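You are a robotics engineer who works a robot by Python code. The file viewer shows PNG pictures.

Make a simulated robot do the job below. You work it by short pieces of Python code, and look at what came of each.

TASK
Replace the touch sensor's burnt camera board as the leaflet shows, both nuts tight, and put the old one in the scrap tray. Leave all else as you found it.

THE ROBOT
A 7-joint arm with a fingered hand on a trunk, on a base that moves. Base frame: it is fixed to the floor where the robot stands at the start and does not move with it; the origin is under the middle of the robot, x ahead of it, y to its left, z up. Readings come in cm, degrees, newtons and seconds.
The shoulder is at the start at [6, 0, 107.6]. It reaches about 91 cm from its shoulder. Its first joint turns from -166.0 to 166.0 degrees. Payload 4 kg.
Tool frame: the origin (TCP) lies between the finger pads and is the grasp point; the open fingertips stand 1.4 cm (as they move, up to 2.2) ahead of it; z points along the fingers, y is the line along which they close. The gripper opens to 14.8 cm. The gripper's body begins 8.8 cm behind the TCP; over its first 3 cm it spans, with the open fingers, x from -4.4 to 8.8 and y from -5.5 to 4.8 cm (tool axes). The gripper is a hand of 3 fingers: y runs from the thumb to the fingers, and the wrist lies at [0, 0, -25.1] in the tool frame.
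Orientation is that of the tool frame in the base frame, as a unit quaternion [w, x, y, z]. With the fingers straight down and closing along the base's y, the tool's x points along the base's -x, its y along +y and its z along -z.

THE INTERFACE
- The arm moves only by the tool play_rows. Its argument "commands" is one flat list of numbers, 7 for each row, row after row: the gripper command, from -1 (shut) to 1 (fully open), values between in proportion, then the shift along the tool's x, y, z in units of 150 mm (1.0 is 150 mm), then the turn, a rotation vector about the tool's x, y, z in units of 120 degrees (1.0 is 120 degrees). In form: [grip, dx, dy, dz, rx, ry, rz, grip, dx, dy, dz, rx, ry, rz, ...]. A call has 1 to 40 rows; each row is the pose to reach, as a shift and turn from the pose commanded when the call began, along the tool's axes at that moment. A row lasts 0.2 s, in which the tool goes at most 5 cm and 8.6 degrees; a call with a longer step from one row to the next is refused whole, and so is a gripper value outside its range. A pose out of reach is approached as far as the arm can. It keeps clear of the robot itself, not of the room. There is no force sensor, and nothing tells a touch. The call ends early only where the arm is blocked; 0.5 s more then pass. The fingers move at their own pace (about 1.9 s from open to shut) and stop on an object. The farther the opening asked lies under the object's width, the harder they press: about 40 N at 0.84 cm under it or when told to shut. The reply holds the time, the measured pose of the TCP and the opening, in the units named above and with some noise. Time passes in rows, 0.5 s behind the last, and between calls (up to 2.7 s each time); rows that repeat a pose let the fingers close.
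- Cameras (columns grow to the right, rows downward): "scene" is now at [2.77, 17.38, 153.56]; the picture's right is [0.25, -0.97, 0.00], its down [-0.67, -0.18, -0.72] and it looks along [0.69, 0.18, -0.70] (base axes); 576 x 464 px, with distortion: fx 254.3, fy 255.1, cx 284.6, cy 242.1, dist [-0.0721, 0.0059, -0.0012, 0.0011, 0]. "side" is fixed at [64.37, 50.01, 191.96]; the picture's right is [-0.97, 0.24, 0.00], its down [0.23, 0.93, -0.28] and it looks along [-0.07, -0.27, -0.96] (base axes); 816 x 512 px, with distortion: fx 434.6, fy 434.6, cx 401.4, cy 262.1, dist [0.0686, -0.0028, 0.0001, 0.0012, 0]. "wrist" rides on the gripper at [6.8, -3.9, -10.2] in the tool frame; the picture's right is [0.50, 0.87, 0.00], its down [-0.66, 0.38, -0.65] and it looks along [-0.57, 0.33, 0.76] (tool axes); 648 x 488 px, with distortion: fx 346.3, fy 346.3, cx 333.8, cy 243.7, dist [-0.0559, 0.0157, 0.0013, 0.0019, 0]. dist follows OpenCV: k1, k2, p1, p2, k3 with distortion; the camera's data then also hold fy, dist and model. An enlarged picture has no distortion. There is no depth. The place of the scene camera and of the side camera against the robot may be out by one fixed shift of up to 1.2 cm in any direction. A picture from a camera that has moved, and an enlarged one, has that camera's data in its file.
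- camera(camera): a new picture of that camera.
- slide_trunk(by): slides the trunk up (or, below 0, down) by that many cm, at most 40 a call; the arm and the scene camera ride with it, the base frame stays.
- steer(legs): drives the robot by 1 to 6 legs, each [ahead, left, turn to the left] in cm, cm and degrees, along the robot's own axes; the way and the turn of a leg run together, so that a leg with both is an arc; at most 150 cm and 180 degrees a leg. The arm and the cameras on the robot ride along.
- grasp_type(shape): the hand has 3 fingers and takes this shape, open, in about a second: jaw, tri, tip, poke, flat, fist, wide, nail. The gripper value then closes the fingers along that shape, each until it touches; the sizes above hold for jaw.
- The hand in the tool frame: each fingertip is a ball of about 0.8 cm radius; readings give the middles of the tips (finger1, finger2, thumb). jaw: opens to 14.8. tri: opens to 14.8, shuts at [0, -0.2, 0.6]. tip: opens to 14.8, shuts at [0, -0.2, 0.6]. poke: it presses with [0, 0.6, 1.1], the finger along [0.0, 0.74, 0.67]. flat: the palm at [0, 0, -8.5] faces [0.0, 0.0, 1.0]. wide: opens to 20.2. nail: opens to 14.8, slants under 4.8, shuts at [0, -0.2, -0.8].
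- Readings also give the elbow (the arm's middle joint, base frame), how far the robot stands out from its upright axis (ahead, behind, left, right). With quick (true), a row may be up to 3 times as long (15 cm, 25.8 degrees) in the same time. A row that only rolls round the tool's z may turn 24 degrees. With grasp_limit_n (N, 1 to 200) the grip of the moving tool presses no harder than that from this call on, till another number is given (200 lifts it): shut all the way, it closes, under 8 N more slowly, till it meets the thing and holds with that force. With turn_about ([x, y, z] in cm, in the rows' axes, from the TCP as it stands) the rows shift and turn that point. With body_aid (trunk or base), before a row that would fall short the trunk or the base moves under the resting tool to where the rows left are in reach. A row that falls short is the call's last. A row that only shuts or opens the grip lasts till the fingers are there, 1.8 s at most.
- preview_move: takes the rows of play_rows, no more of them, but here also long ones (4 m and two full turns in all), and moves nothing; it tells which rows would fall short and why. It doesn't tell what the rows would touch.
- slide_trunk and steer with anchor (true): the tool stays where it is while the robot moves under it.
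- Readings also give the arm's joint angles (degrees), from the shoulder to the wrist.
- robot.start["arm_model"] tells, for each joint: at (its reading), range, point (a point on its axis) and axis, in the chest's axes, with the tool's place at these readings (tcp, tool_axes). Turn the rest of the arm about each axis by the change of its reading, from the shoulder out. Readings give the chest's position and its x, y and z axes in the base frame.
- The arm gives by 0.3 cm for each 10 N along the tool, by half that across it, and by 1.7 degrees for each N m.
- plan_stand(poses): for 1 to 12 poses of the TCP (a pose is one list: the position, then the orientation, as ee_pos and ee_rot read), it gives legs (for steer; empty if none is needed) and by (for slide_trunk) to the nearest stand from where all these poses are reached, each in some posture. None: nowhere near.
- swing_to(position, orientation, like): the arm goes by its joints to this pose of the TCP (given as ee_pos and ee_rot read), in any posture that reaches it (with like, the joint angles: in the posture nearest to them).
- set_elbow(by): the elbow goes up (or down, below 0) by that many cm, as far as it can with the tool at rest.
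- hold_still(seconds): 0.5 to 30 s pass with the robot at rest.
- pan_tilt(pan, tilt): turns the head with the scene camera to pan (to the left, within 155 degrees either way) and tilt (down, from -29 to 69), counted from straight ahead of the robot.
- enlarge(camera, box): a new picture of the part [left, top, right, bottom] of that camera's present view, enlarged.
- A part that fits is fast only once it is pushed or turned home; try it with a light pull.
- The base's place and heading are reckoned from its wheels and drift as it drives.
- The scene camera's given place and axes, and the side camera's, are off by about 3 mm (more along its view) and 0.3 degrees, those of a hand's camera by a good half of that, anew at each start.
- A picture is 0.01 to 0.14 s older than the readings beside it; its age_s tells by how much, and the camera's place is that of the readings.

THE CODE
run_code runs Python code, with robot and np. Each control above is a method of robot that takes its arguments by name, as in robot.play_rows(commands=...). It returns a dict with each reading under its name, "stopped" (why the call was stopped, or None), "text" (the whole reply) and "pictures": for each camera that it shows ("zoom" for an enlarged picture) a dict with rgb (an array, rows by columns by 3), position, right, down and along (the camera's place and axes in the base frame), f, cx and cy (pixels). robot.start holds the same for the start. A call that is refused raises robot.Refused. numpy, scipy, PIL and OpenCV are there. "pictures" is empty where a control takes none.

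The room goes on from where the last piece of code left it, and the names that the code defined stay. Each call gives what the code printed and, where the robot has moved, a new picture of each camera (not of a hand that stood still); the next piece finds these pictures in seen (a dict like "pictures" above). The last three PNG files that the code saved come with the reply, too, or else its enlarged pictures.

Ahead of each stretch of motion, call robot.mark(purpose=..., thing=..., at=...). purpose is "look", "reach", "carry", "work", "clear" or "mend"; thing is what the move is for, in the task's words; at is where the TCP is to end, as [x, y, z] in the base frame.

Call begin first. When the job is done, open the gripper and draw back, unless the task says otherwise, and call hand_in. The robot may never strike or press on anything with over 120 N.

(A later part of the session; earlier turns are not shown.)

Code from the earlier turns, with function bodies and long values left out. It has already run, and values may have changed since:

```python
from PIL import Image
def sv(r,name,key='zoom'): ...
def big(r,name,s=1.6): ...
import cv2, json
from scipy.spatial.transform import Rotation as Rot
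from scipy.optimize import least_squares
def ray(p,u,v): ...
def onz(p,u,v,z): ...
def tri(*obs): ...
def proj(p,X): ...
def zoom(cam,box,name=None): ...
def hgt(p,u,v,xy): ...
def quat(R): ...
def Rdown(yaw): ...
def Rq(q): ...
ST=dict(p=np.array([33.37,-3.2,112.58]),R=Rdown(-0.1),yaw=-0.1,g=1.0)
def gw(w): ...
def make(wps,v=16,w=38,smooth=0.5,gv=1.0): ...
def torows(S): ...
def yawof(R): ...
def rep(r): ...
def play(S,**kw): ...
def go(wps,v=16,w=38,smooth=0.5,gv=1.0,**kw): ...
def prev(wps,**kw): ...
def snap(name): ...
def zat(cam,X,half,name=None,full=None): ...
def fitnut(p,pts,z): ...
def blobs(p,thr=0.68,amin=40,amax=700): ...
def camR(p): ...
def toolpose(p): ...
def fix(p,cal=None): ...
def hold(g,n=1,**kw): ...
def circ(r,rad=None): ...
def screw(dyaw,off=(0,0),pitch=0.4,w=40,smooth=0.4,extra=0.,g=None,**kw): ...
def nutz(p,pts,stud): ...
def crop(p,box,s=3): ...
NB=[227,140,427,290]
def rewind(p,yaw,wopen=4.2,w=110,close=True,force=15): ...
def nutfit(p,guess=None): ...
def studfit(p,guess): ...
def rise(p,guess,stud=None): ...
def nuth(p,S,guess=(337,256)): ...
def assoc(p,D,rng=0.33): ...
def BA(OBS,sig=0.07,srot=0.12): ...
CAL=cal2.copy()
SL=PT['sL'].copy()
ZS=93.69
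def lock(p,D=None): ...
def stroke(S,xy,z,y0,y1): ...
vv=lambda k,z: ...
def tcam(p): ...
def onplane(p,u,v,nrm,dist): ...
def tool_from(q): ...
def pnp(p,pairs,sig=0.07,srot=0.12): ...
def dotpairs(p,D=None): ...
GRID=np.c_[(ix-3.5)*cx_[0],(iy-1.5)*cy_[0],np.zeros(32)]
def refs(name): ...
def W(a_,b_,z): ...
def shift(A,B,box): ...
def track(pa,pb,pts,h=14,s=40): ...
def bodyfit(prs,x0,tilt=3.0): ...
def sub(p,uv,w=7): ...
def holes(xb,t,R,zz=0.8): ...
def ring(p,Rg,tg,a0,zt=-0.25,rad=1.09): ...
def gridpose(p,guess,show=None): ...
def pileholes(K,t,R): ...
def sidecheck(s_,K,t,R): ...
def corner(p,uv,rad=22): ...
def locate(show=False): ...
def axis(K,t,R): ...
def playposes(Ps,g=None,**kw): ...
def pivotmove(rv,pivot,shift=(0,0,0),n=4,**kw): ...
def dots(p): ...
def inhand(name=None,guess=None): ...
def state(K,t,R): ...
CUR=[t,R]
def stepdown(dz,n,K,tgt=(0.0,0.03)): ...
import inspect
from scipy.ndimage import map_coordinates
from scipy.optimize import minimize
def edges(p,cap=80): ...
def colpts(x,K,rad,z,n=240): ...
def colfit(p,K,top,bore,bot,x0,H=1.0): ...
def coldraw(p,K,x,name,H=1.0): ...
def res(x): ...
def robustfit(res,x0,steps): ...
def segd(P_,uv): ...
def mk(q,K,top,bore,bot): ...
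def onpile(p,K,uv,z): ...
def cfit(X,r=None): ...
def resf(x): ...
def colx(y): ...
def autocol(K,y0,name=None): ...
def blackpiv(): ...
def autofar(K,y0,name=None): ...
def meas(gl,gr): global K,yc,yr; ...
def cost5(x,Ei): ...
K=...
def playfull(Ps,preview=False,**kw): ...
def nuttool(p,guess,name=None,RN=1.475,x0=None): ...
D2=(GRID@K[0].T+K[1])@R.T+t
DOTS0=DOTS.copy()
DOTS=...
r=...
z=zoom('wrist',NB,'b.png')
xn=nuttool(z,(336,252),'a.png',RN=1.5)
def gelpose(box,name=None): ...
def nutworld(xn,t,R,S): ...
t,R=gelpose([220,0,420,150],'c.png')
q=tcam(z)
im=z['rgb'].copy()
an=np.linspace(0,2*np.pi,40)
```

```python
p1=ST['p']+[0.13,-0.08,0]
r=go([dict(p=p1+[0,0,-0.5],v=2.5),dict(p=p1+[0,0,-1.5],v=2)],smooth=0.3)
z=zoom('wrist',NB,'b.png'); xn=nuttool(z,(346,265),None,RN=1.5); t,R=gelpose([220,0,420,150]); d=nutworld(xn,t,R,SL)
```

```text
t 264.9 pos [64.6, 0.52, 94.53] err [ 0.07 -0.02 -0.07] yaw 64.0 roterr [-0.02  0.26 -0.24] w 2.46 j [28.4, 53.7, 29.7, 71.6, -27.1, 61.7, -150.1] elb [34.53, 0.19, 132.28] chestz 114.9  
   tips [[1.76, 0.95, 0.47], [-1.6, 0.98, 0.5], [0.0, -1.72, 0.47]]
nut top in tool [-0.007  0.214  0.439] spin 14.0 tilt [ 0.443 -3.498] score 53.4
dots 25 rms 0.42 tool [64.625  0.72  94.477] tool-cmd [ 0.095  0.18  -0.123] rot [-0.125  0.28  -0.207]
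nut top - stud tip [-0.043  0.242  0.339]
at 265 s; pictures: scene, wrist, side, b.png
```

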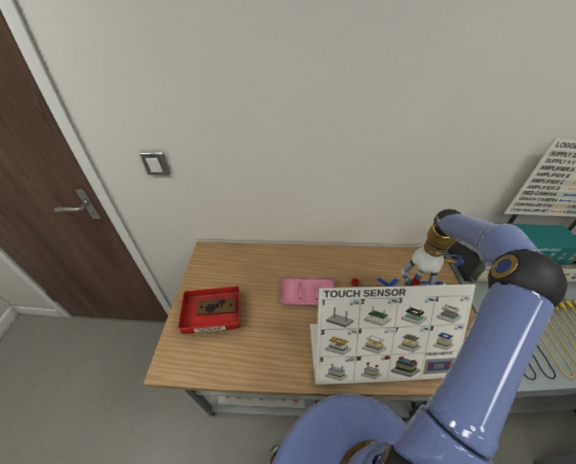

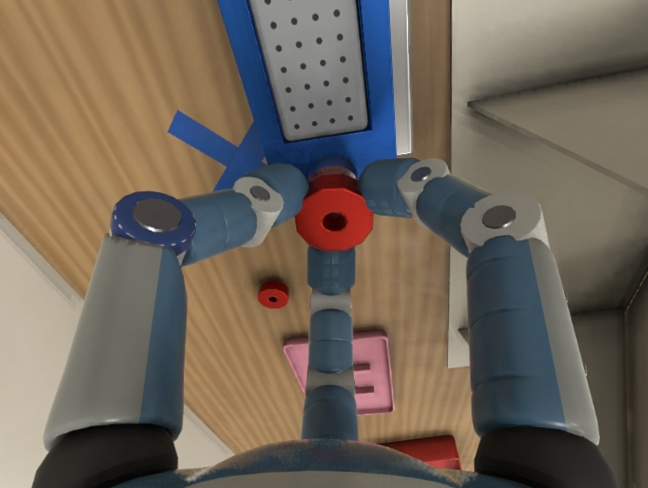

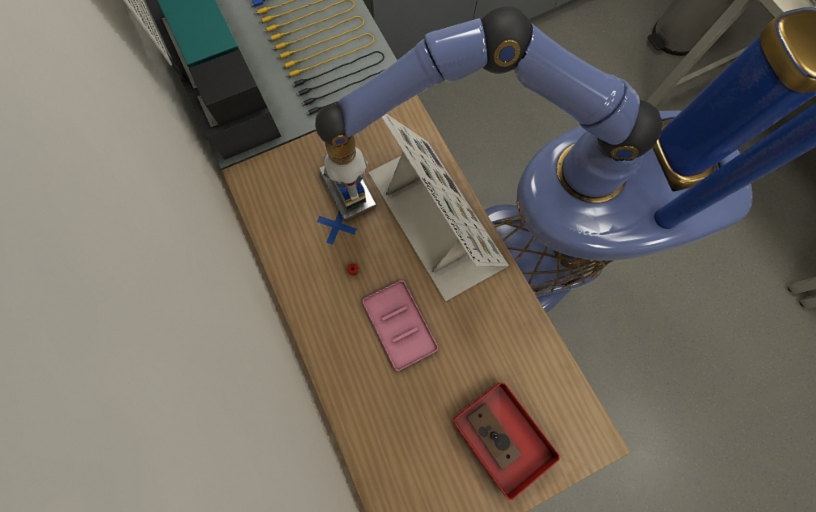

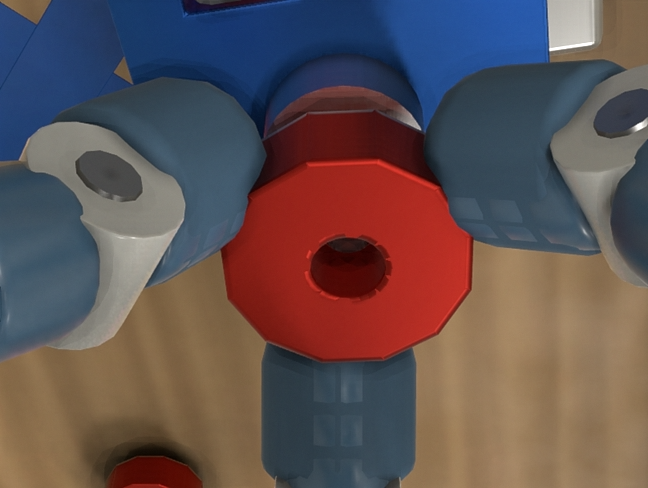

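```python
robot.mark(purpose='work',thing='left nut',at=[64.45,0.6,93.9])
r=go([dict(dz=-0.55,v=1.5)],smooth=0.2)
z=zoom('wrist',[300,190,370,243],'a.png'); t,R=gelpose([220,0,420,150])
z=zoom('wrist',NB,'b.png'); xn=nuttool(z,(346,265),None,RN=1.5); print(circ(r))
```

```text
t 265.7 pos [64.61, 0.62, 94.02] err [ 0.08  0.08 -0.03] yaw 64.0 roterr [-0.12  0.19 -0.24] w 2.46 j [28.4, 54.2, 29.5, 71.7, -27.3, 61.2, -149.9] elb [34.53, 0.46, 131.85] chestz 114.9  
   tips [[1.76, 0.95, 0.47], [-1.6, 0.98, 0.5], [0.0, -1.72, 0.47]]
dots 26 rms 1.00 tool [64.653  0.714 94.016] tool-cmd [ 0.123  0.174 -0.034] rot [-0.185  0.29  -0.223]
nut top in tool [0.028 0.208 0.342] spin 14.3 tilt [ 0.507 -2.509] score 53.6
[0.073 0.147 1.869]
at 266 s; pictures: scene, wrist, side, a.png, b.png
```

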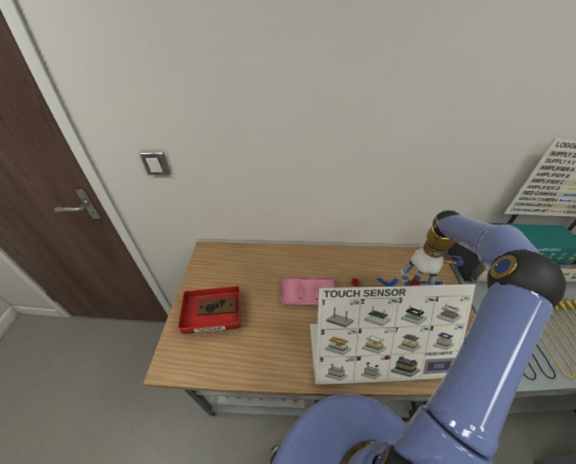

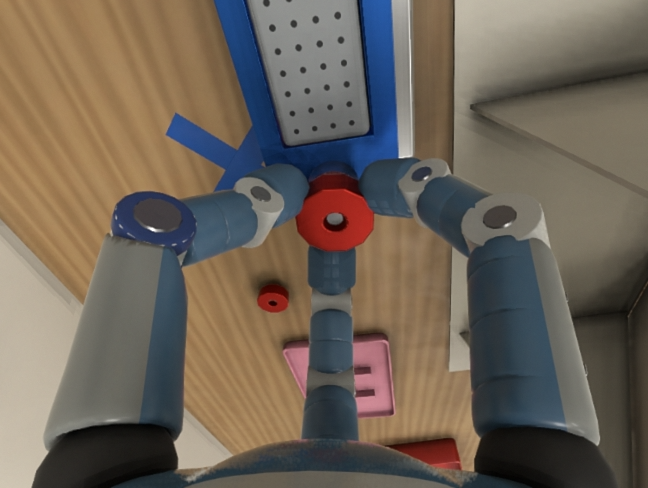

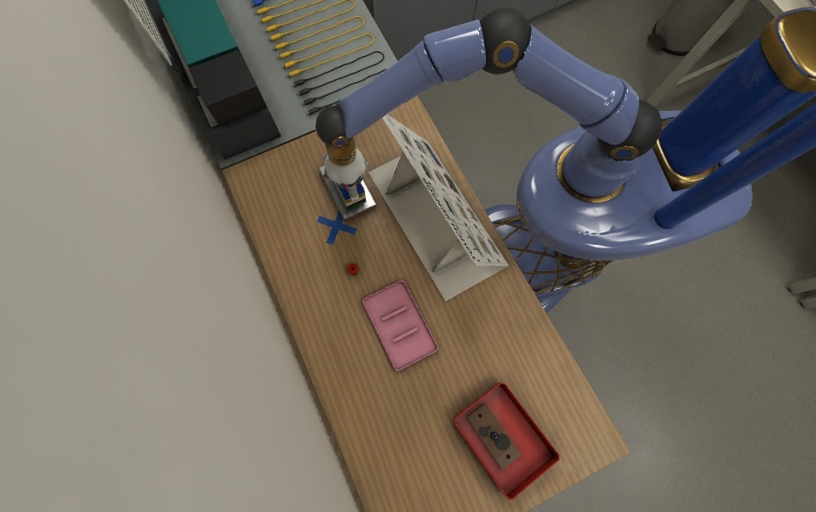

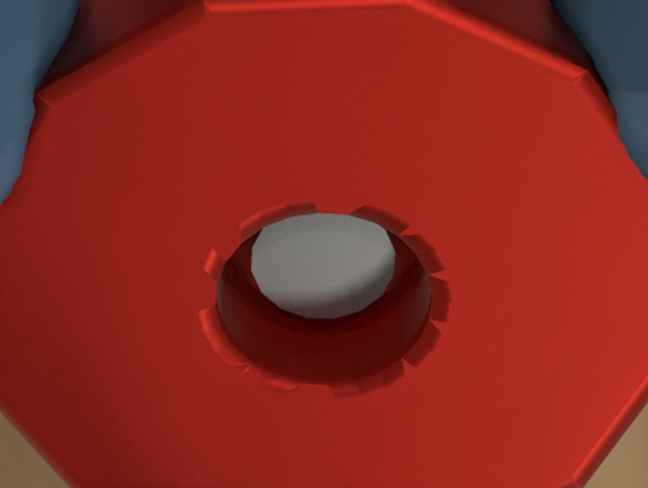

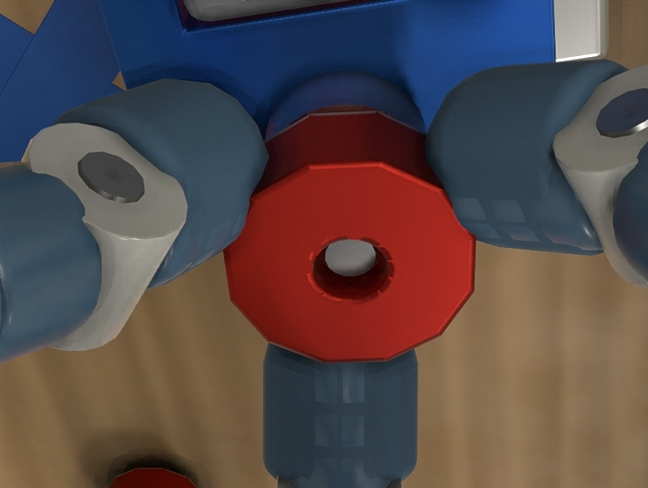

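```python
def stroke(ctr,y1,off=(0,0),press=0.,w=100,pitch=0.125,**kw):
    off=np.array([off[0],off[1],0.]); y0=ST['yaw']; p0=ST['p'].copy(); c0=p0+Rdown(y0)@off; c1=np.r_[ctr,c0[2]-press]
    S=make([dict(yaw=y1,w=w)],smooth=0.5)
    for s in S:
        f=min(1,abs(s[3]-y0)/min(90,abs(y1-y0))); s[:3]=c0+(c1-c0)*f-Rdown(s[3])@off; s[2]+=(s[3]-y0)/360*pitch
    return play(S,**kw)
CL=np.array([64.41,0.57]); CR=np.array([66.72,-9.6])
r=stroke(CL,-272,off=(0.15,0.12),press=0.12,w=90)
z=zoom('wrist',[300,190,370,243],'a.png'); t,R=gelpose([220,0,420,150],'c.png')
z=zoom('wrist',NB,'b.png'); xn=nuttool(z,(346,265),None,RN=1.46); print(circ(r)); nutworld(xn,t,R,SL)
```

```text
t 270.6 pos [64.58, 0.66, 93.88] err [ 0.045 -0.056  0.067] yaw -272.0 roterr [ 0.    0.   -0.27] w 2.45 j [-10.5, 57.6, -41.1, 72.0, 38.1, 64.0, 148.4] elb [38.4, 15.39, 130.47] chestz 114.98  
   tips [[1.83, 1.18, 0.51], [-1.6, 0.98, 0.5], [0.0, -1.72, 0.47]]
dots 26 rms 0.56 tool [64.608  0.767 93.883] tool-cmd [0.073 0.051 0.07 ] rot [-0.11  -0.052 -0.186]
nut top in tool [0.094 0.199 0.257] spin 11.0 tilt [-0.682 -2.693] score 55.0
[0.166 0.203 1.93 ]
nut top - stud tip [-0.072  0.102 -0.075]
at 271 s; pictures: scene, wrist, side, a.png, c.png, b.png
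```

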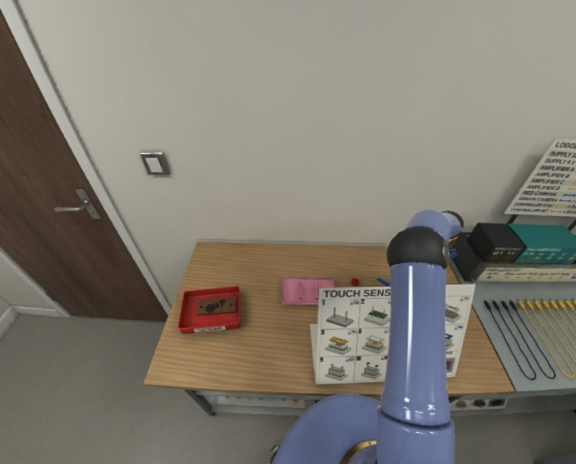

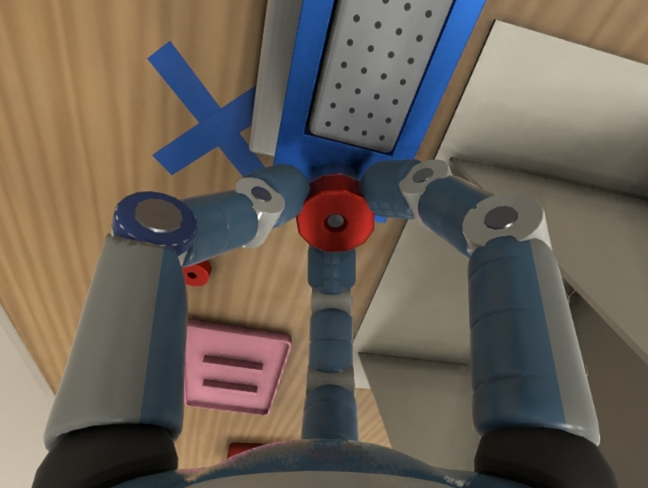

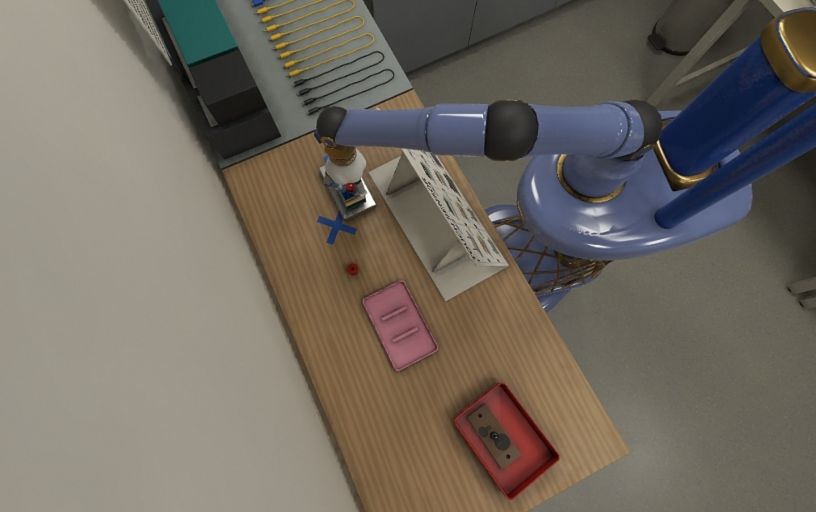

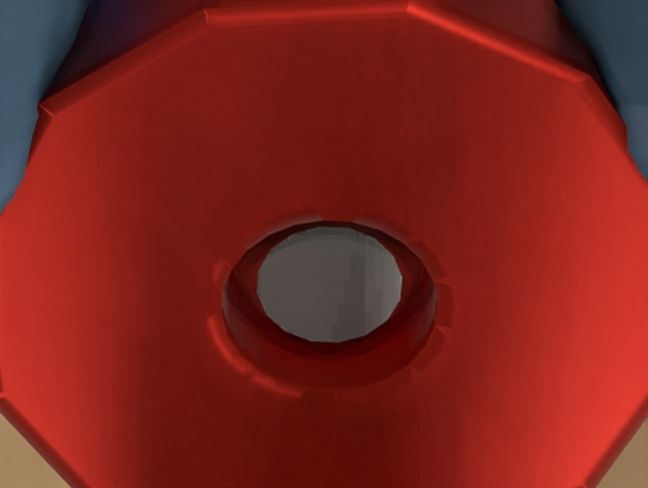

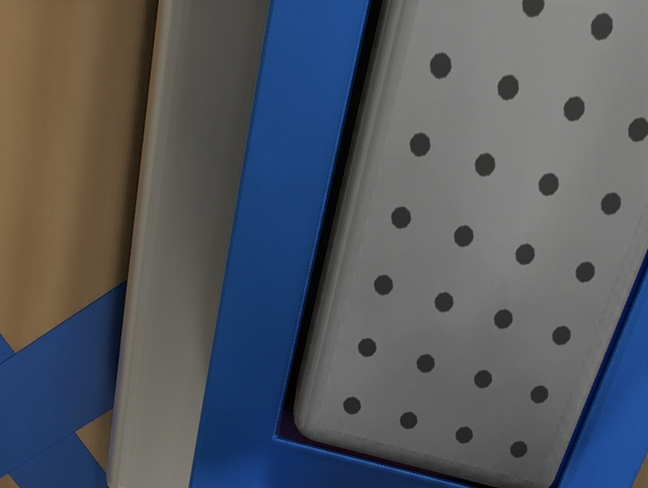

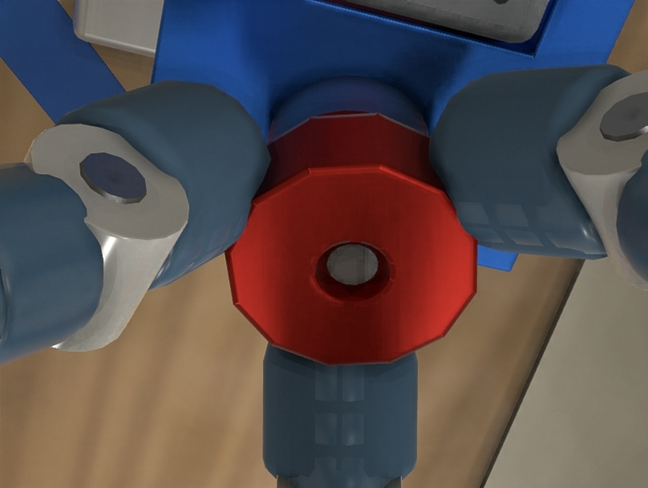

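```python
ims=[]
for zc0 in (93.8,93.68):
    r=rewind(np.r_[CL,zc0],64); c=circ(r); print('circ',c)
    r=stroke(CL,-272,off=np.clip(c[:2],-0.12,0.12),w=105)
    ims.append(zoom('wrist',[300,190,370,243])['rgb'])
Image.fromarray(np.hstack(ims)).save('a.png')
z=zoom('wrist',NB,'b.png')
```

```text
t 276.8 pos [64.55, 0.49, 93.8] err [ 0.14 -0.08  0.  ] yaw 64.0 roterr [-0.18  0.29 -0.4 ] w 2.62 j [28.8, 54.4, 30.1, 72.2, -28.0, 60.8, -149.4] elb [35.01, 0.08, 131.51] chestz 114.96  
   tips [[1.88, 1.04, 0.63], [-1.75, 0.94, 0.46], [0.0, -1.97, 0.53]]
circ [0.09  0.066 2.038]
t 281.0 pos [64.47, 0.45, 93.55] err [-0.009 -0.208 -0.133] yaw -272.0 roterr [-0.16  0.   -0.59] w 2.62 j [-11.1, 57.9, -42.2, 72.5, 39.2, 63.8, 147.9] elb [38.51, 15.83, 130.51] chestz 114.93  
   tips [[1.88, 1.04, 0.63], [-1.68, 1.0, 0.55], [-0.02, -1.94, 0.55]]
t 287.3 pos [64.46, 0.42, 93.79] err [ 0.05 -0.15  0.11] yaw 64.0 roterr [-0.06  0.1  -0.4 ] w 2.36 j [28.5, 54.1, 29.4, 72.1, -27.3, 60.6, -149.8] elb [34.87, 0.17, 131.76] chestz 114.66  
   tips [[1.75, 1.0, 0.47], [-1.71, 1.02, 0.52], [0.03, -1.79, 0.55]]
circ [0.015 0.144 1.934]
t 291.6 pos [64.57, 0.51, 93.57] err [ 0.04  -0.071  0.007] yaw -272.0 roterr [ 0.24 -0.09 -0.27] w 2.28 j [-11.1, 58.1, -42.5, 72.3, 39.8, 64.1, 147.5] elb [38.35, 15.93, 129.94] chestz 114.69  
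   tips [[1.84, 0.95, 0.58], [-1.67, 0.96, 0.51], [0.03, -1.79, 0.55]]
at 292 s; pictures: scene, wrist, side, a.png, b.png
```

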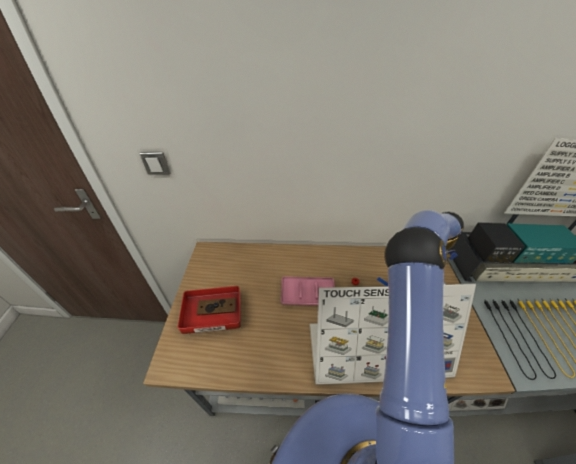

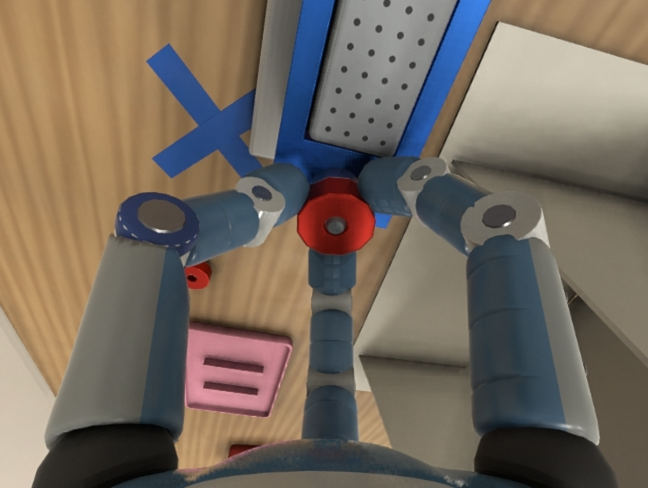

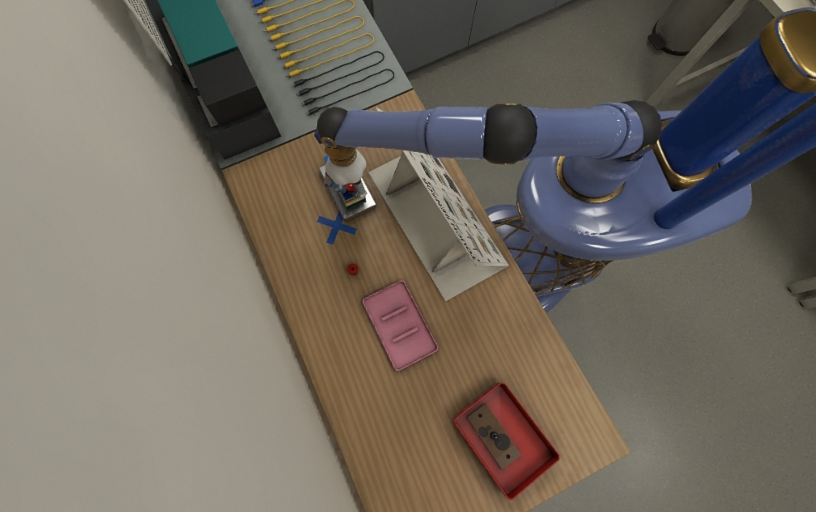

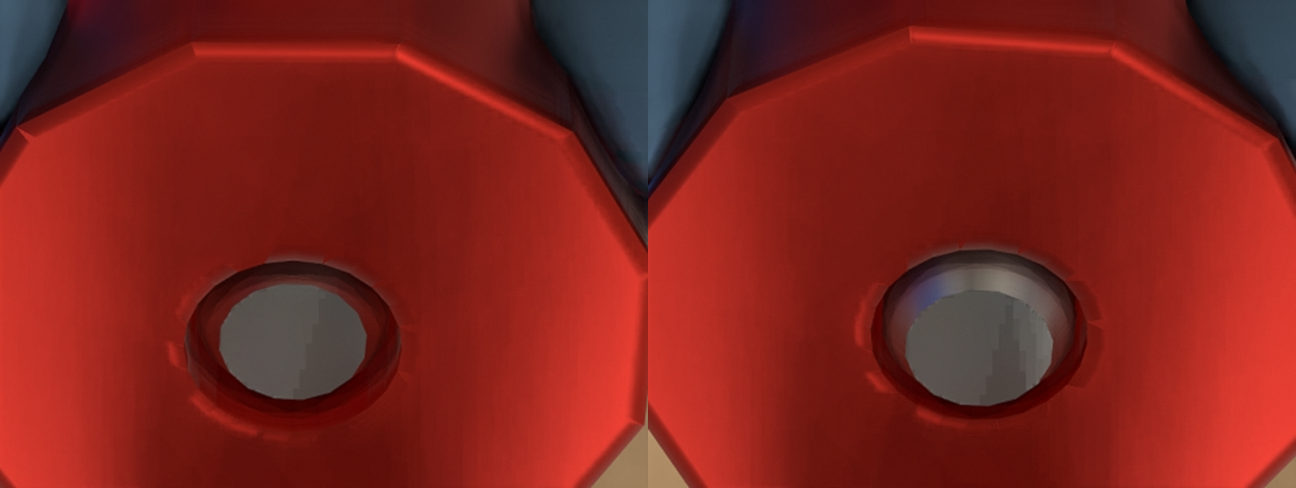

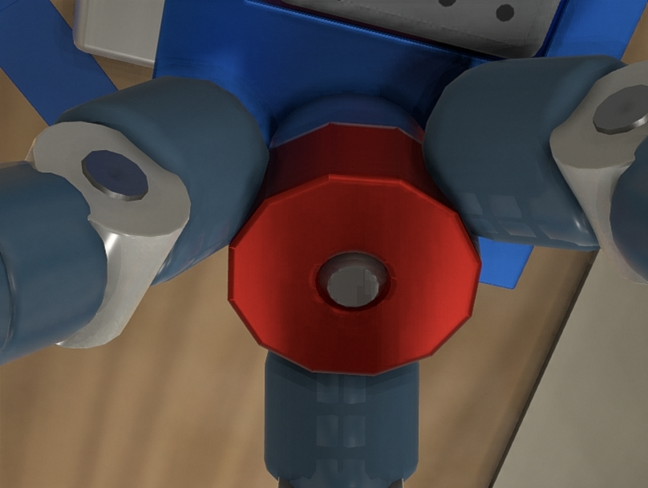

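```python
def tipdepth(name=None):
    """stud tip above the nut's top, and the nut's spin in the hand, from the wrist picture"""
    z=zoom('wrist',NB); x=nuttool(z,(345,272),None,RN=1.46)
    p=zoom('wrist',[300,190,370,243],name); return x,p
def base_check():
    p=zoom('side',[310,140,390,225]); return p
B0=base_check()
r=rewind(np.r_[CL,93.56],64); c=circ(r); OFF=np.clip(c[:2],-0.12,0.12); x,p=tipdepth(); ims=[p['rgb']]
r=stroke(CL,-226,off=OFF,w=105); x,p=tipdepth(); ims.append(p['rgb'])
Image.fromarray(np.hstack(ims)).save('a.png')
```

```text
t 297.9 pos [64.39, 0.6, 93.4] err [-0.02  0.03 -0.16] yaw 64.0 roterr [-0.12  0.19  0.17] w 2.64 j [29.0, 54.4, 30.2, 72.5, -28.0, 60.5, -149.8] elb [34.65, 0.11, 131.92] chestz 114.69  
   tips [[1.7, 1.08, 0.6], [-1.67, 0.96, 0.51], [0.02, -1.99, 0.52]]
nut top in tool [ 0.104 -0.143 -0.235] spin 26.5 tilt [-1.101 -1.511] score 55.3
t 301.8 pos [64.31, 0.48, 93.41] err [-0.055 -0.118 -0.049] yaw -226.0 roterr [-0.11  0.04 -0.77] w 2.52 j [-6.9, 55.4, -33.9, 72.9, 31.7, 60.9, 105.9] elb [37.9, 14.1, 131.54] chestz 114.76  
   tips [[1.62, 0.99, 0.61], [-1.67, 0.96, 0.51], [0.02, -1.99, 0.52]]
nut top in tool [ 0.056 -0.11  -0.13 ] spin 24.8 tilt [-0.761 -2.147] score 55.0
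at 302 s; pictures: scene, wrist, side, a.png
```

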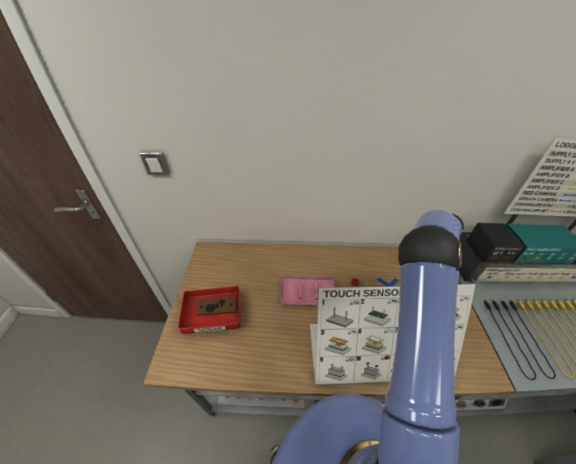

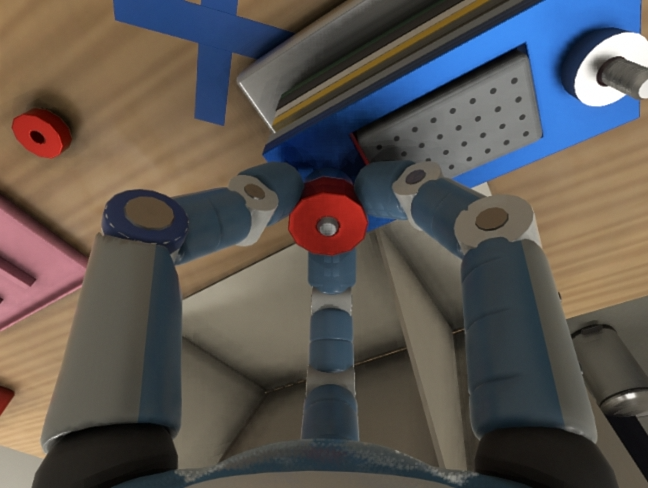

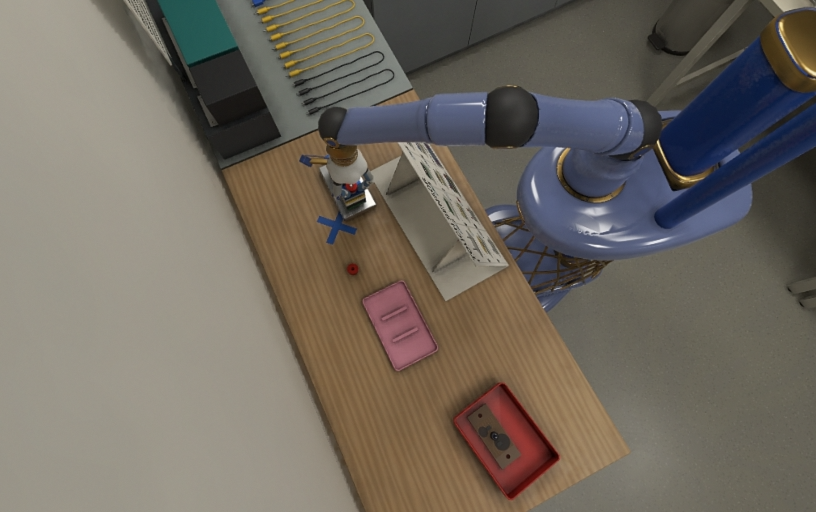

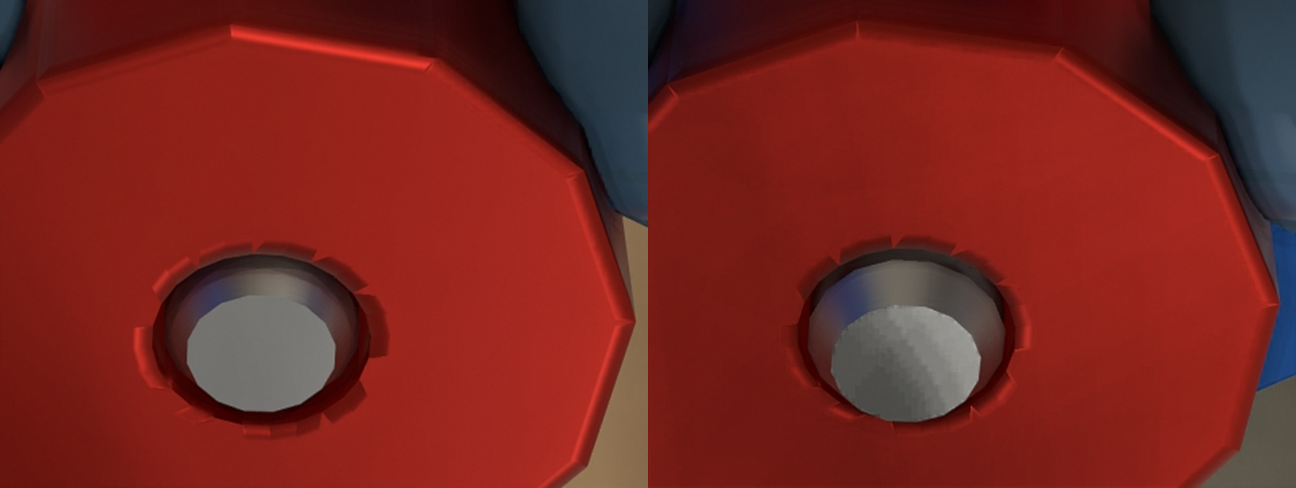

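```python
r=stroke(CL,-272,off=OFF,w=60); x,p=tipdepth(); ims=[ims[-1],p['rgb']]
Image.fromarray(np.hstack(ims)).save('a.png')
t,R=gelpose([220,0,420,150])
```

```text
t 303.7 pos [64.47, 0.45, 93.52] err [ 0.071 -0.172  0.077] yaw -272.0 roterr [-0.16  0.33 -0.59] w 2.52 j [-11.1, 58.4, -42.4, 72.4, 39.4, 64.0, 147.9] elb [38.3, 15.89, 130.44] chestz 114.76  
   tips [[1.62, 0.99, 0.61], [-1.67, 0.96, 0.51], [0.02, -1.99, 0.52]]
nut top in tool [ 0.025 -0.046 -0.006] spin 27.0 tilt [ 0.355 -2.44 ] score 55.4
dots 26 rms 0.30 tool [64.379  0.642 93.371] tool-cmd [-0.02   0.02  -0.072] rot [-0.123  0.299 -0.558]
at 304 s; pictures: scene, wrist, side, a.png
```

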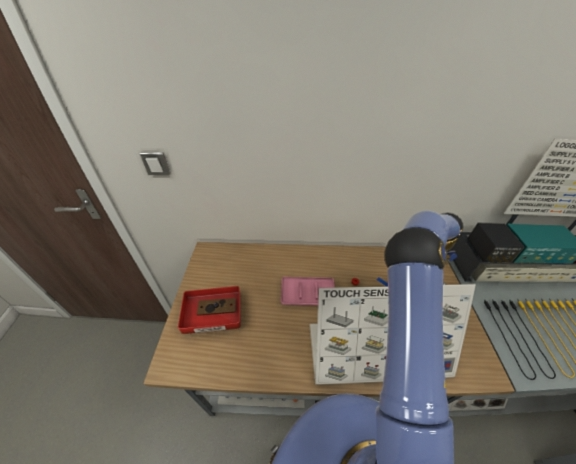

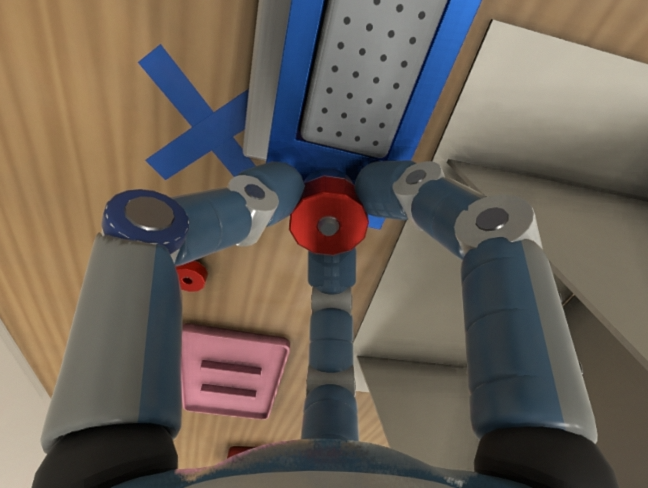

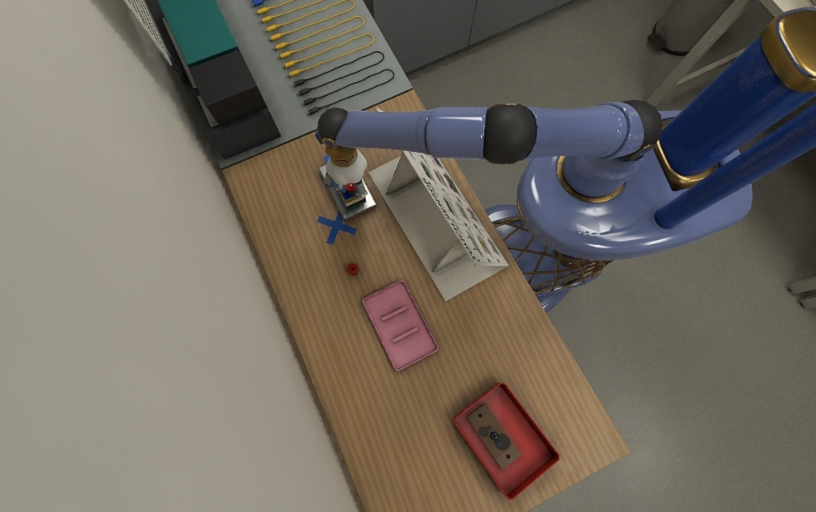

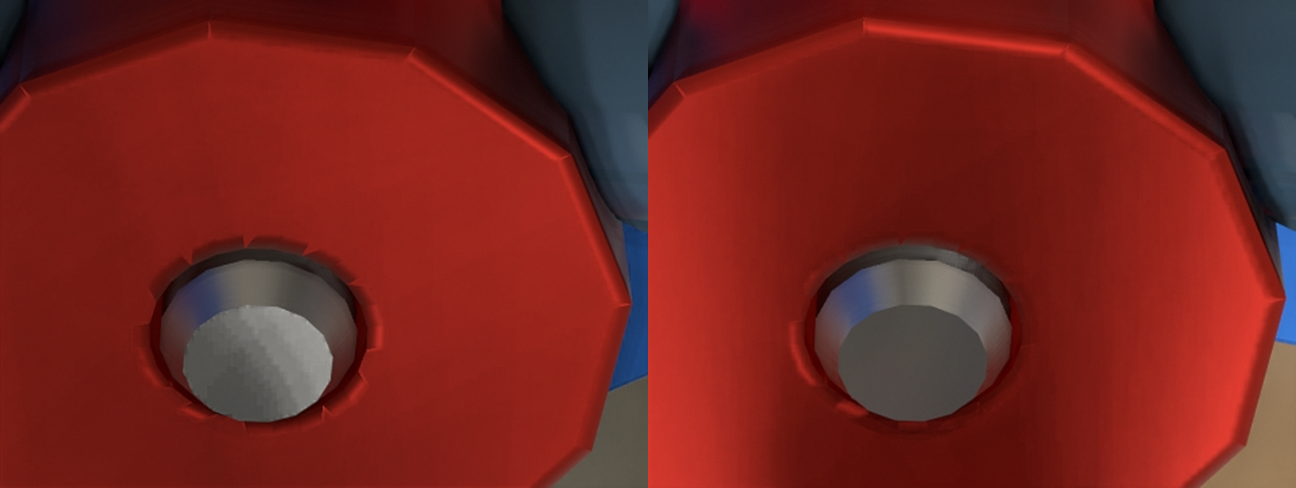

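```python
def tighten(C,n,step=20,w=45,stop=7):
    x,p=tipdepth(); s0=x[3]; ims=[p['rgb']]; lag=0
    for i in range(n):
        r=stroke(C,ST['yaw']-step,off=OFF,w=w); x,p=tipdepth(); ims.append(p['rgb'])
        d=(s0-x[3]+5)%30-5; s0=x[3]; lag+=d; print('   step lag %.1f total %.1f'%(d,lag))
        if lag>stop: break
    Image.fromarray(np.hstack([ims[0],ims[-1]])).save('a.png'); return r
r=rewind(np.r_[CL,93.46],-103); c=circ(r); OFF=np.clip(c[:2],-0.12,0.12)
r=tighten(CL,4)
B1=base_check(); Image.fromarray(np.hstack([B0['rgb'],B1['rgb']])).save('b.png')
```

```text
t 308.6 pos [64.53, 0.55, 93.44] err [ 0.12 -0.02 -0.02] yaw -103.0 roterr [-0.25 -0.05 -0.24] w 2.58 j [8.3, 51.0, -6.1, 72.5, 5.5, 56.7, -2.3] elb [36.15, 8.3, 133.26] chestz 114.75  
   tips [[1.54, 0.86, 0.45], [-1.78, 1.06, 0.56], [-0.03, -2.1, 0.66]]
nut top in tool [-0.056 -0.086 -0.038] spin 13.9 tilt [-1.22  -2.701] score 54.2
t 309.9 pos [64.5, 0.5, 93.45] err [-0.076 -0.105 -0.003] yaw -123.0 roterr [-0.05 -0.16 -0.18] w 2.55 j [5.0, 51.5, -12.0, 72.1, 11.1, 57.4, 14.4] elb [36.86, 9.46, 132.95] chestz 114.72  
   tips [[1.54, 0.86, 0.45], [-1.84, 1.04, 0.51], [-0.03, -2.1, 0.66]]
nut top in tool [-0.094 -0.119 -0.022] spin 14.3 tilt [-1.244 -2.634] score 53.0
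   step lag -0.4 total -0.4
t 311.3 pos [64.5, 0.45, 93.43] err [-0.078 -0.096 -0.016] yaw -143.0 roterr [-0.11  0.33 -0.17] w 2.51 j [2.7, 52.4, -16.3, 71.5, 15.0, 58.5, 32.2] elb [37.08, 10.41, 132.52] chestz 114.73  
   tips [[1.54, 0.86, 0.45], [-1.68, 1.05, 0.59], [0.01, -1.98, 0.53]]
nut top in tool [-0.205 -0.091  0.112] spin 15.9 tilt [-2.07  -1.949] score 54.5
   step lag -1.6 total -2.0
t 312.8 pos [64.6, 0.35, 93.48] err [ 0.04  -0.14   0.041] yaw -163.0 roterr [0.11 0.02 0.14] w 2.52 j [0.6, 52.8, -20.3, 71.9, 19.0, 58.7, 49.3] elb [37.33, 11.11, 132.16] chestz 114.73  
   tips [[1.54, 0.86, 0.45], [-1.73, 1.14, 0.48], [0.01, -1.98, 0.53]]
nut top in tool [-0.124 -0.127 -0.016] spin 14.1 tilt [-2.589 -1.403] score 53.8
   step lag 1.8 total -0.3
t 314.2 pos [64.58, 0.4, 93.52] err [ 0.056 -0.044  0.088] yaw -183.0 roterr [ 0.23 -0.12  0.02] w 2.52 j [-1.7, 53.2, -24.4, 72.4, 23.0, 59.0, 67.1] elb [37.4, 11.77, 132.46] chestz 114.73  
   tips [[1.51, 0.97, 0.64], [-1.73, 1.14, 0.48], [0.01, -1.98, 0.53]]
nut top in tool [-0.031 -0.123 -0.087] spin 9.7 tilt [-2.026 -0.786] score 54.5
   step lag 4.4 total 4.1
at 314 s; pictures: scene, wrist, side, a.png, b.png
```

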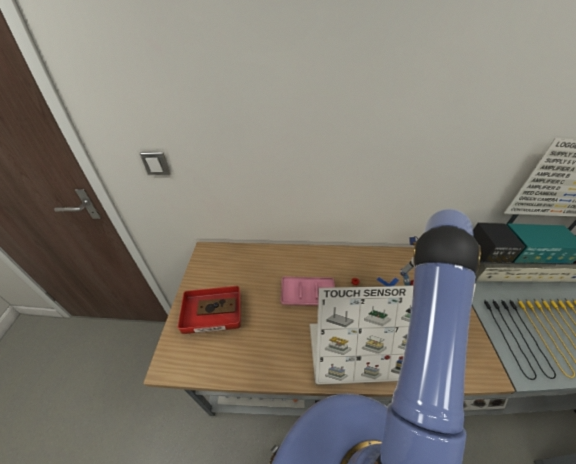

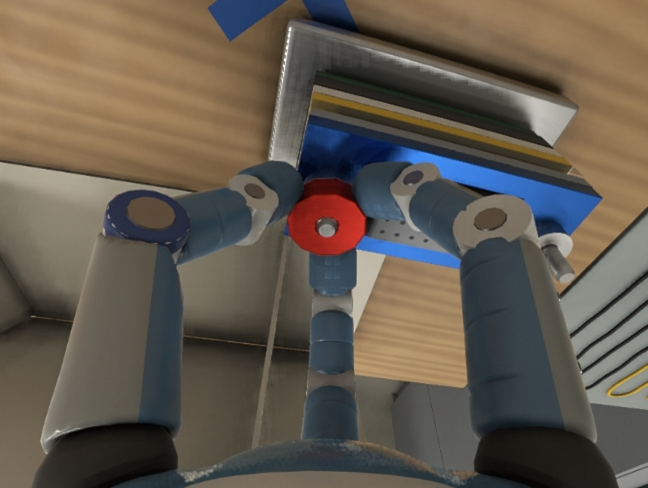

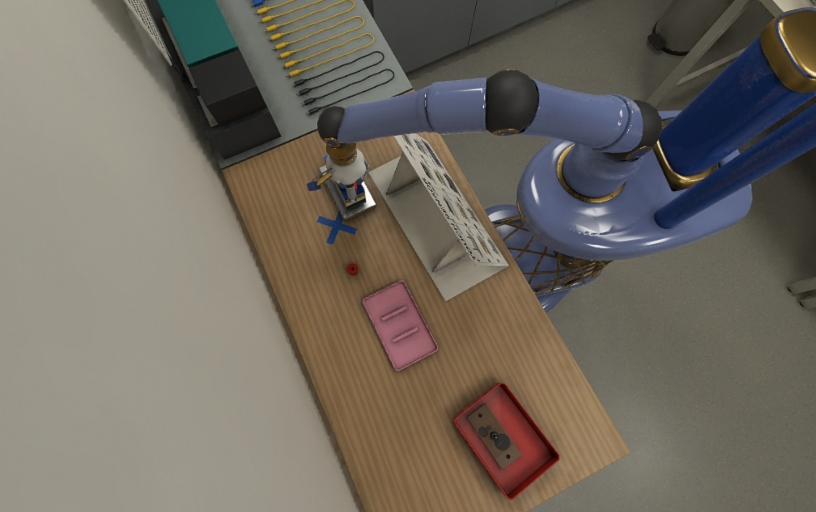

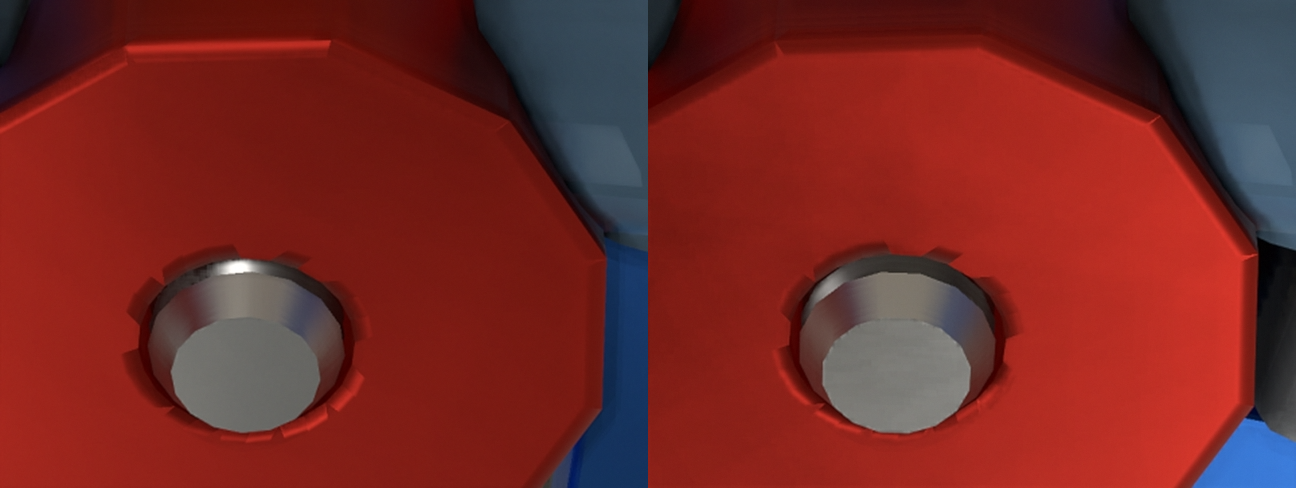

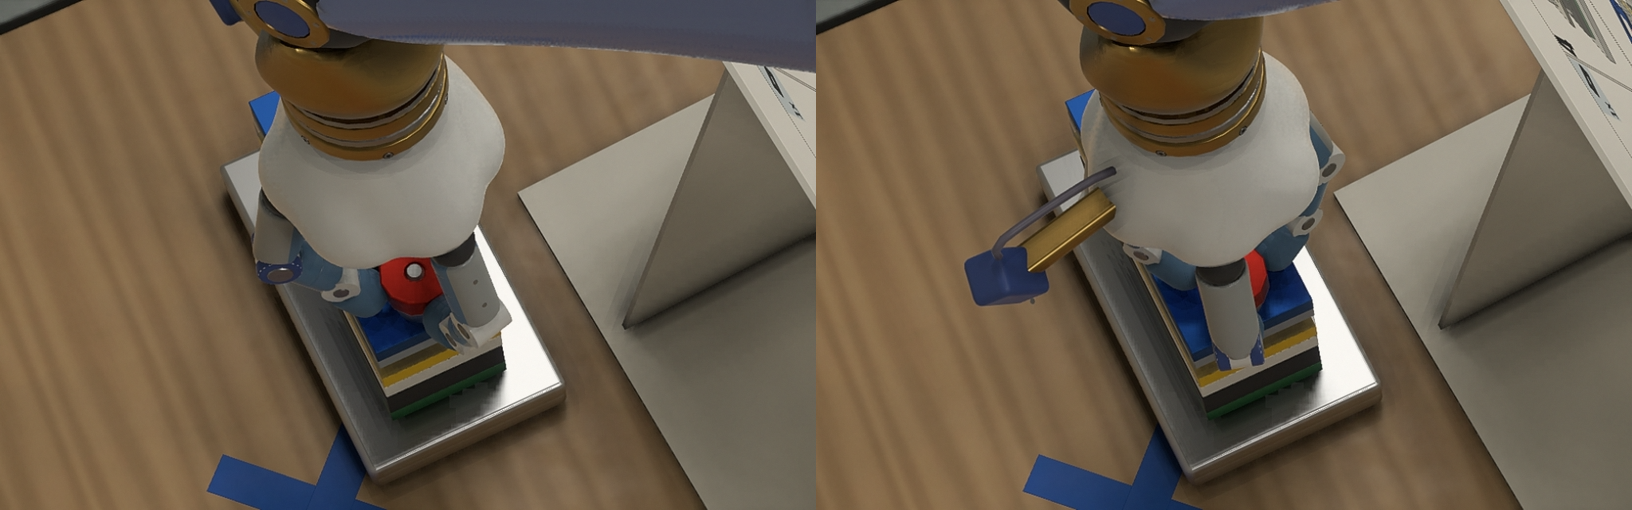

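```python
def spin():
    z=zoom('wrist',NB); q=tcam(z); E=edges(z,40); Ef=cv2.GaussianBlur(E,(0,0),0.7); Eb=cv2.GaussianBlur(E,(0,0),2.5)
    def pts(x):
        an=np.radians(x[3]+30*np.arange(13)); Vt=np.c_[x[0]+x[2]*np.cos(an),x[1]+x[2]*np.sin(an),np.zeros(13)]
        s=np.linspace(0,1,12,endpoint=False)[:,None,None]; return proj(q,(Vt[:-1]*(1-s)+Vt[1:]*s).reshape(-1,3))
    cost=lambda x,Ei:-map_coordinates(Ei,pts(x).T[::-1],order=1).mean()
    best=None
    for an in (0,8,15,22):
        x=np.array([0,0,1.46,an])
        for Ei,s in ((cv2.GaussianBlur(E,(0,0),6),2),(Eb,1),(Ef,0.3)):
            o=minimize(cost,x,args=(Ei,),method='Nelder-Mead',options=dict(initial_simplex=x+s*np.vstack([np.zeros(4),np.diag([.05,.05,.02,4])]),xatol=1e-3,fatol=1e-2)); x=o.x
        if best is None or o.fun<best.fun: best=o
    print('   spin %.1f'%(best.x[3]%30),best.x[:3],'%.1f'%-best.fun); return best.x[3]%30
def tighten(C,n,step=20,w=45,stop=5):
    s0=spin(); ims=[zoom('wrist',[300,190,370,243])['rgb']]; lag=0
    for i in range(n):
        r=stroke(C,ST['yaw']-step,off=OFF,w=w); s=spin(); ims.append(zoom('wrist',[300,190,370,243])['rgb'])
        d=(s0-s+5)%30-5; s0=s; lag+=d; print('   step lag %.1f total %.1f'%(d,lag))
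        if lag>stop: break
    Image.fromarray(np.hstack([ims[0],ims[-1]])).save('a.png'); return r
r=tighten(CL,2)
B1=base_check(); Image.fromarray(np.hstack([B0['rgb'],B1['rgb']])).save('b.png')
```

```text
spin 14.2 [-0.077 -0.093  1.491] 40.0
t 315.5 pos [64.54, 0.35, 93.5] err [ 0.066 -0.063  0.075] yaw -203.0 roterr [0.25 0.07 0.04] w 2.47 j [-3.8, 54.2, -28.4, 72.3, 26.7, 60.1, 84.8] elb [37.66, 12.45, 131.77] chestz 114.72  
   tips [[1.51, 0.97, 0.64], [-1.73, 1.14, 0.48], [0.01, -1.98, 0.53]]
   spin 13.2 [-0.084 -0.123  1.488] 40.0
   step lag 1.0 total 1.0
t 316.7 pos [64.5, 0.35, 93.45] err [ 0.084 -0.05   0.032] yaw -223.0 roterr [ 0.21 -0.08 -0.07] w 2.49 j [-5.8, 55.1, -32.3, 72.5, 30.4, 60.8, 102.6] elb [37.75, 13.37, 131.51] chestz 114.73  
   tips [[1.51, 0.97, 0.64], [-1.73, 1.14, 0.48], [0.03, -1.99, 0.51]]
   spin 12.3 [-0.104 -0.086  1.493] 40.0
   step lag 0.9 total 1.9
at 317 s; pictures: scene, wrist, side, a.png, b.png
```

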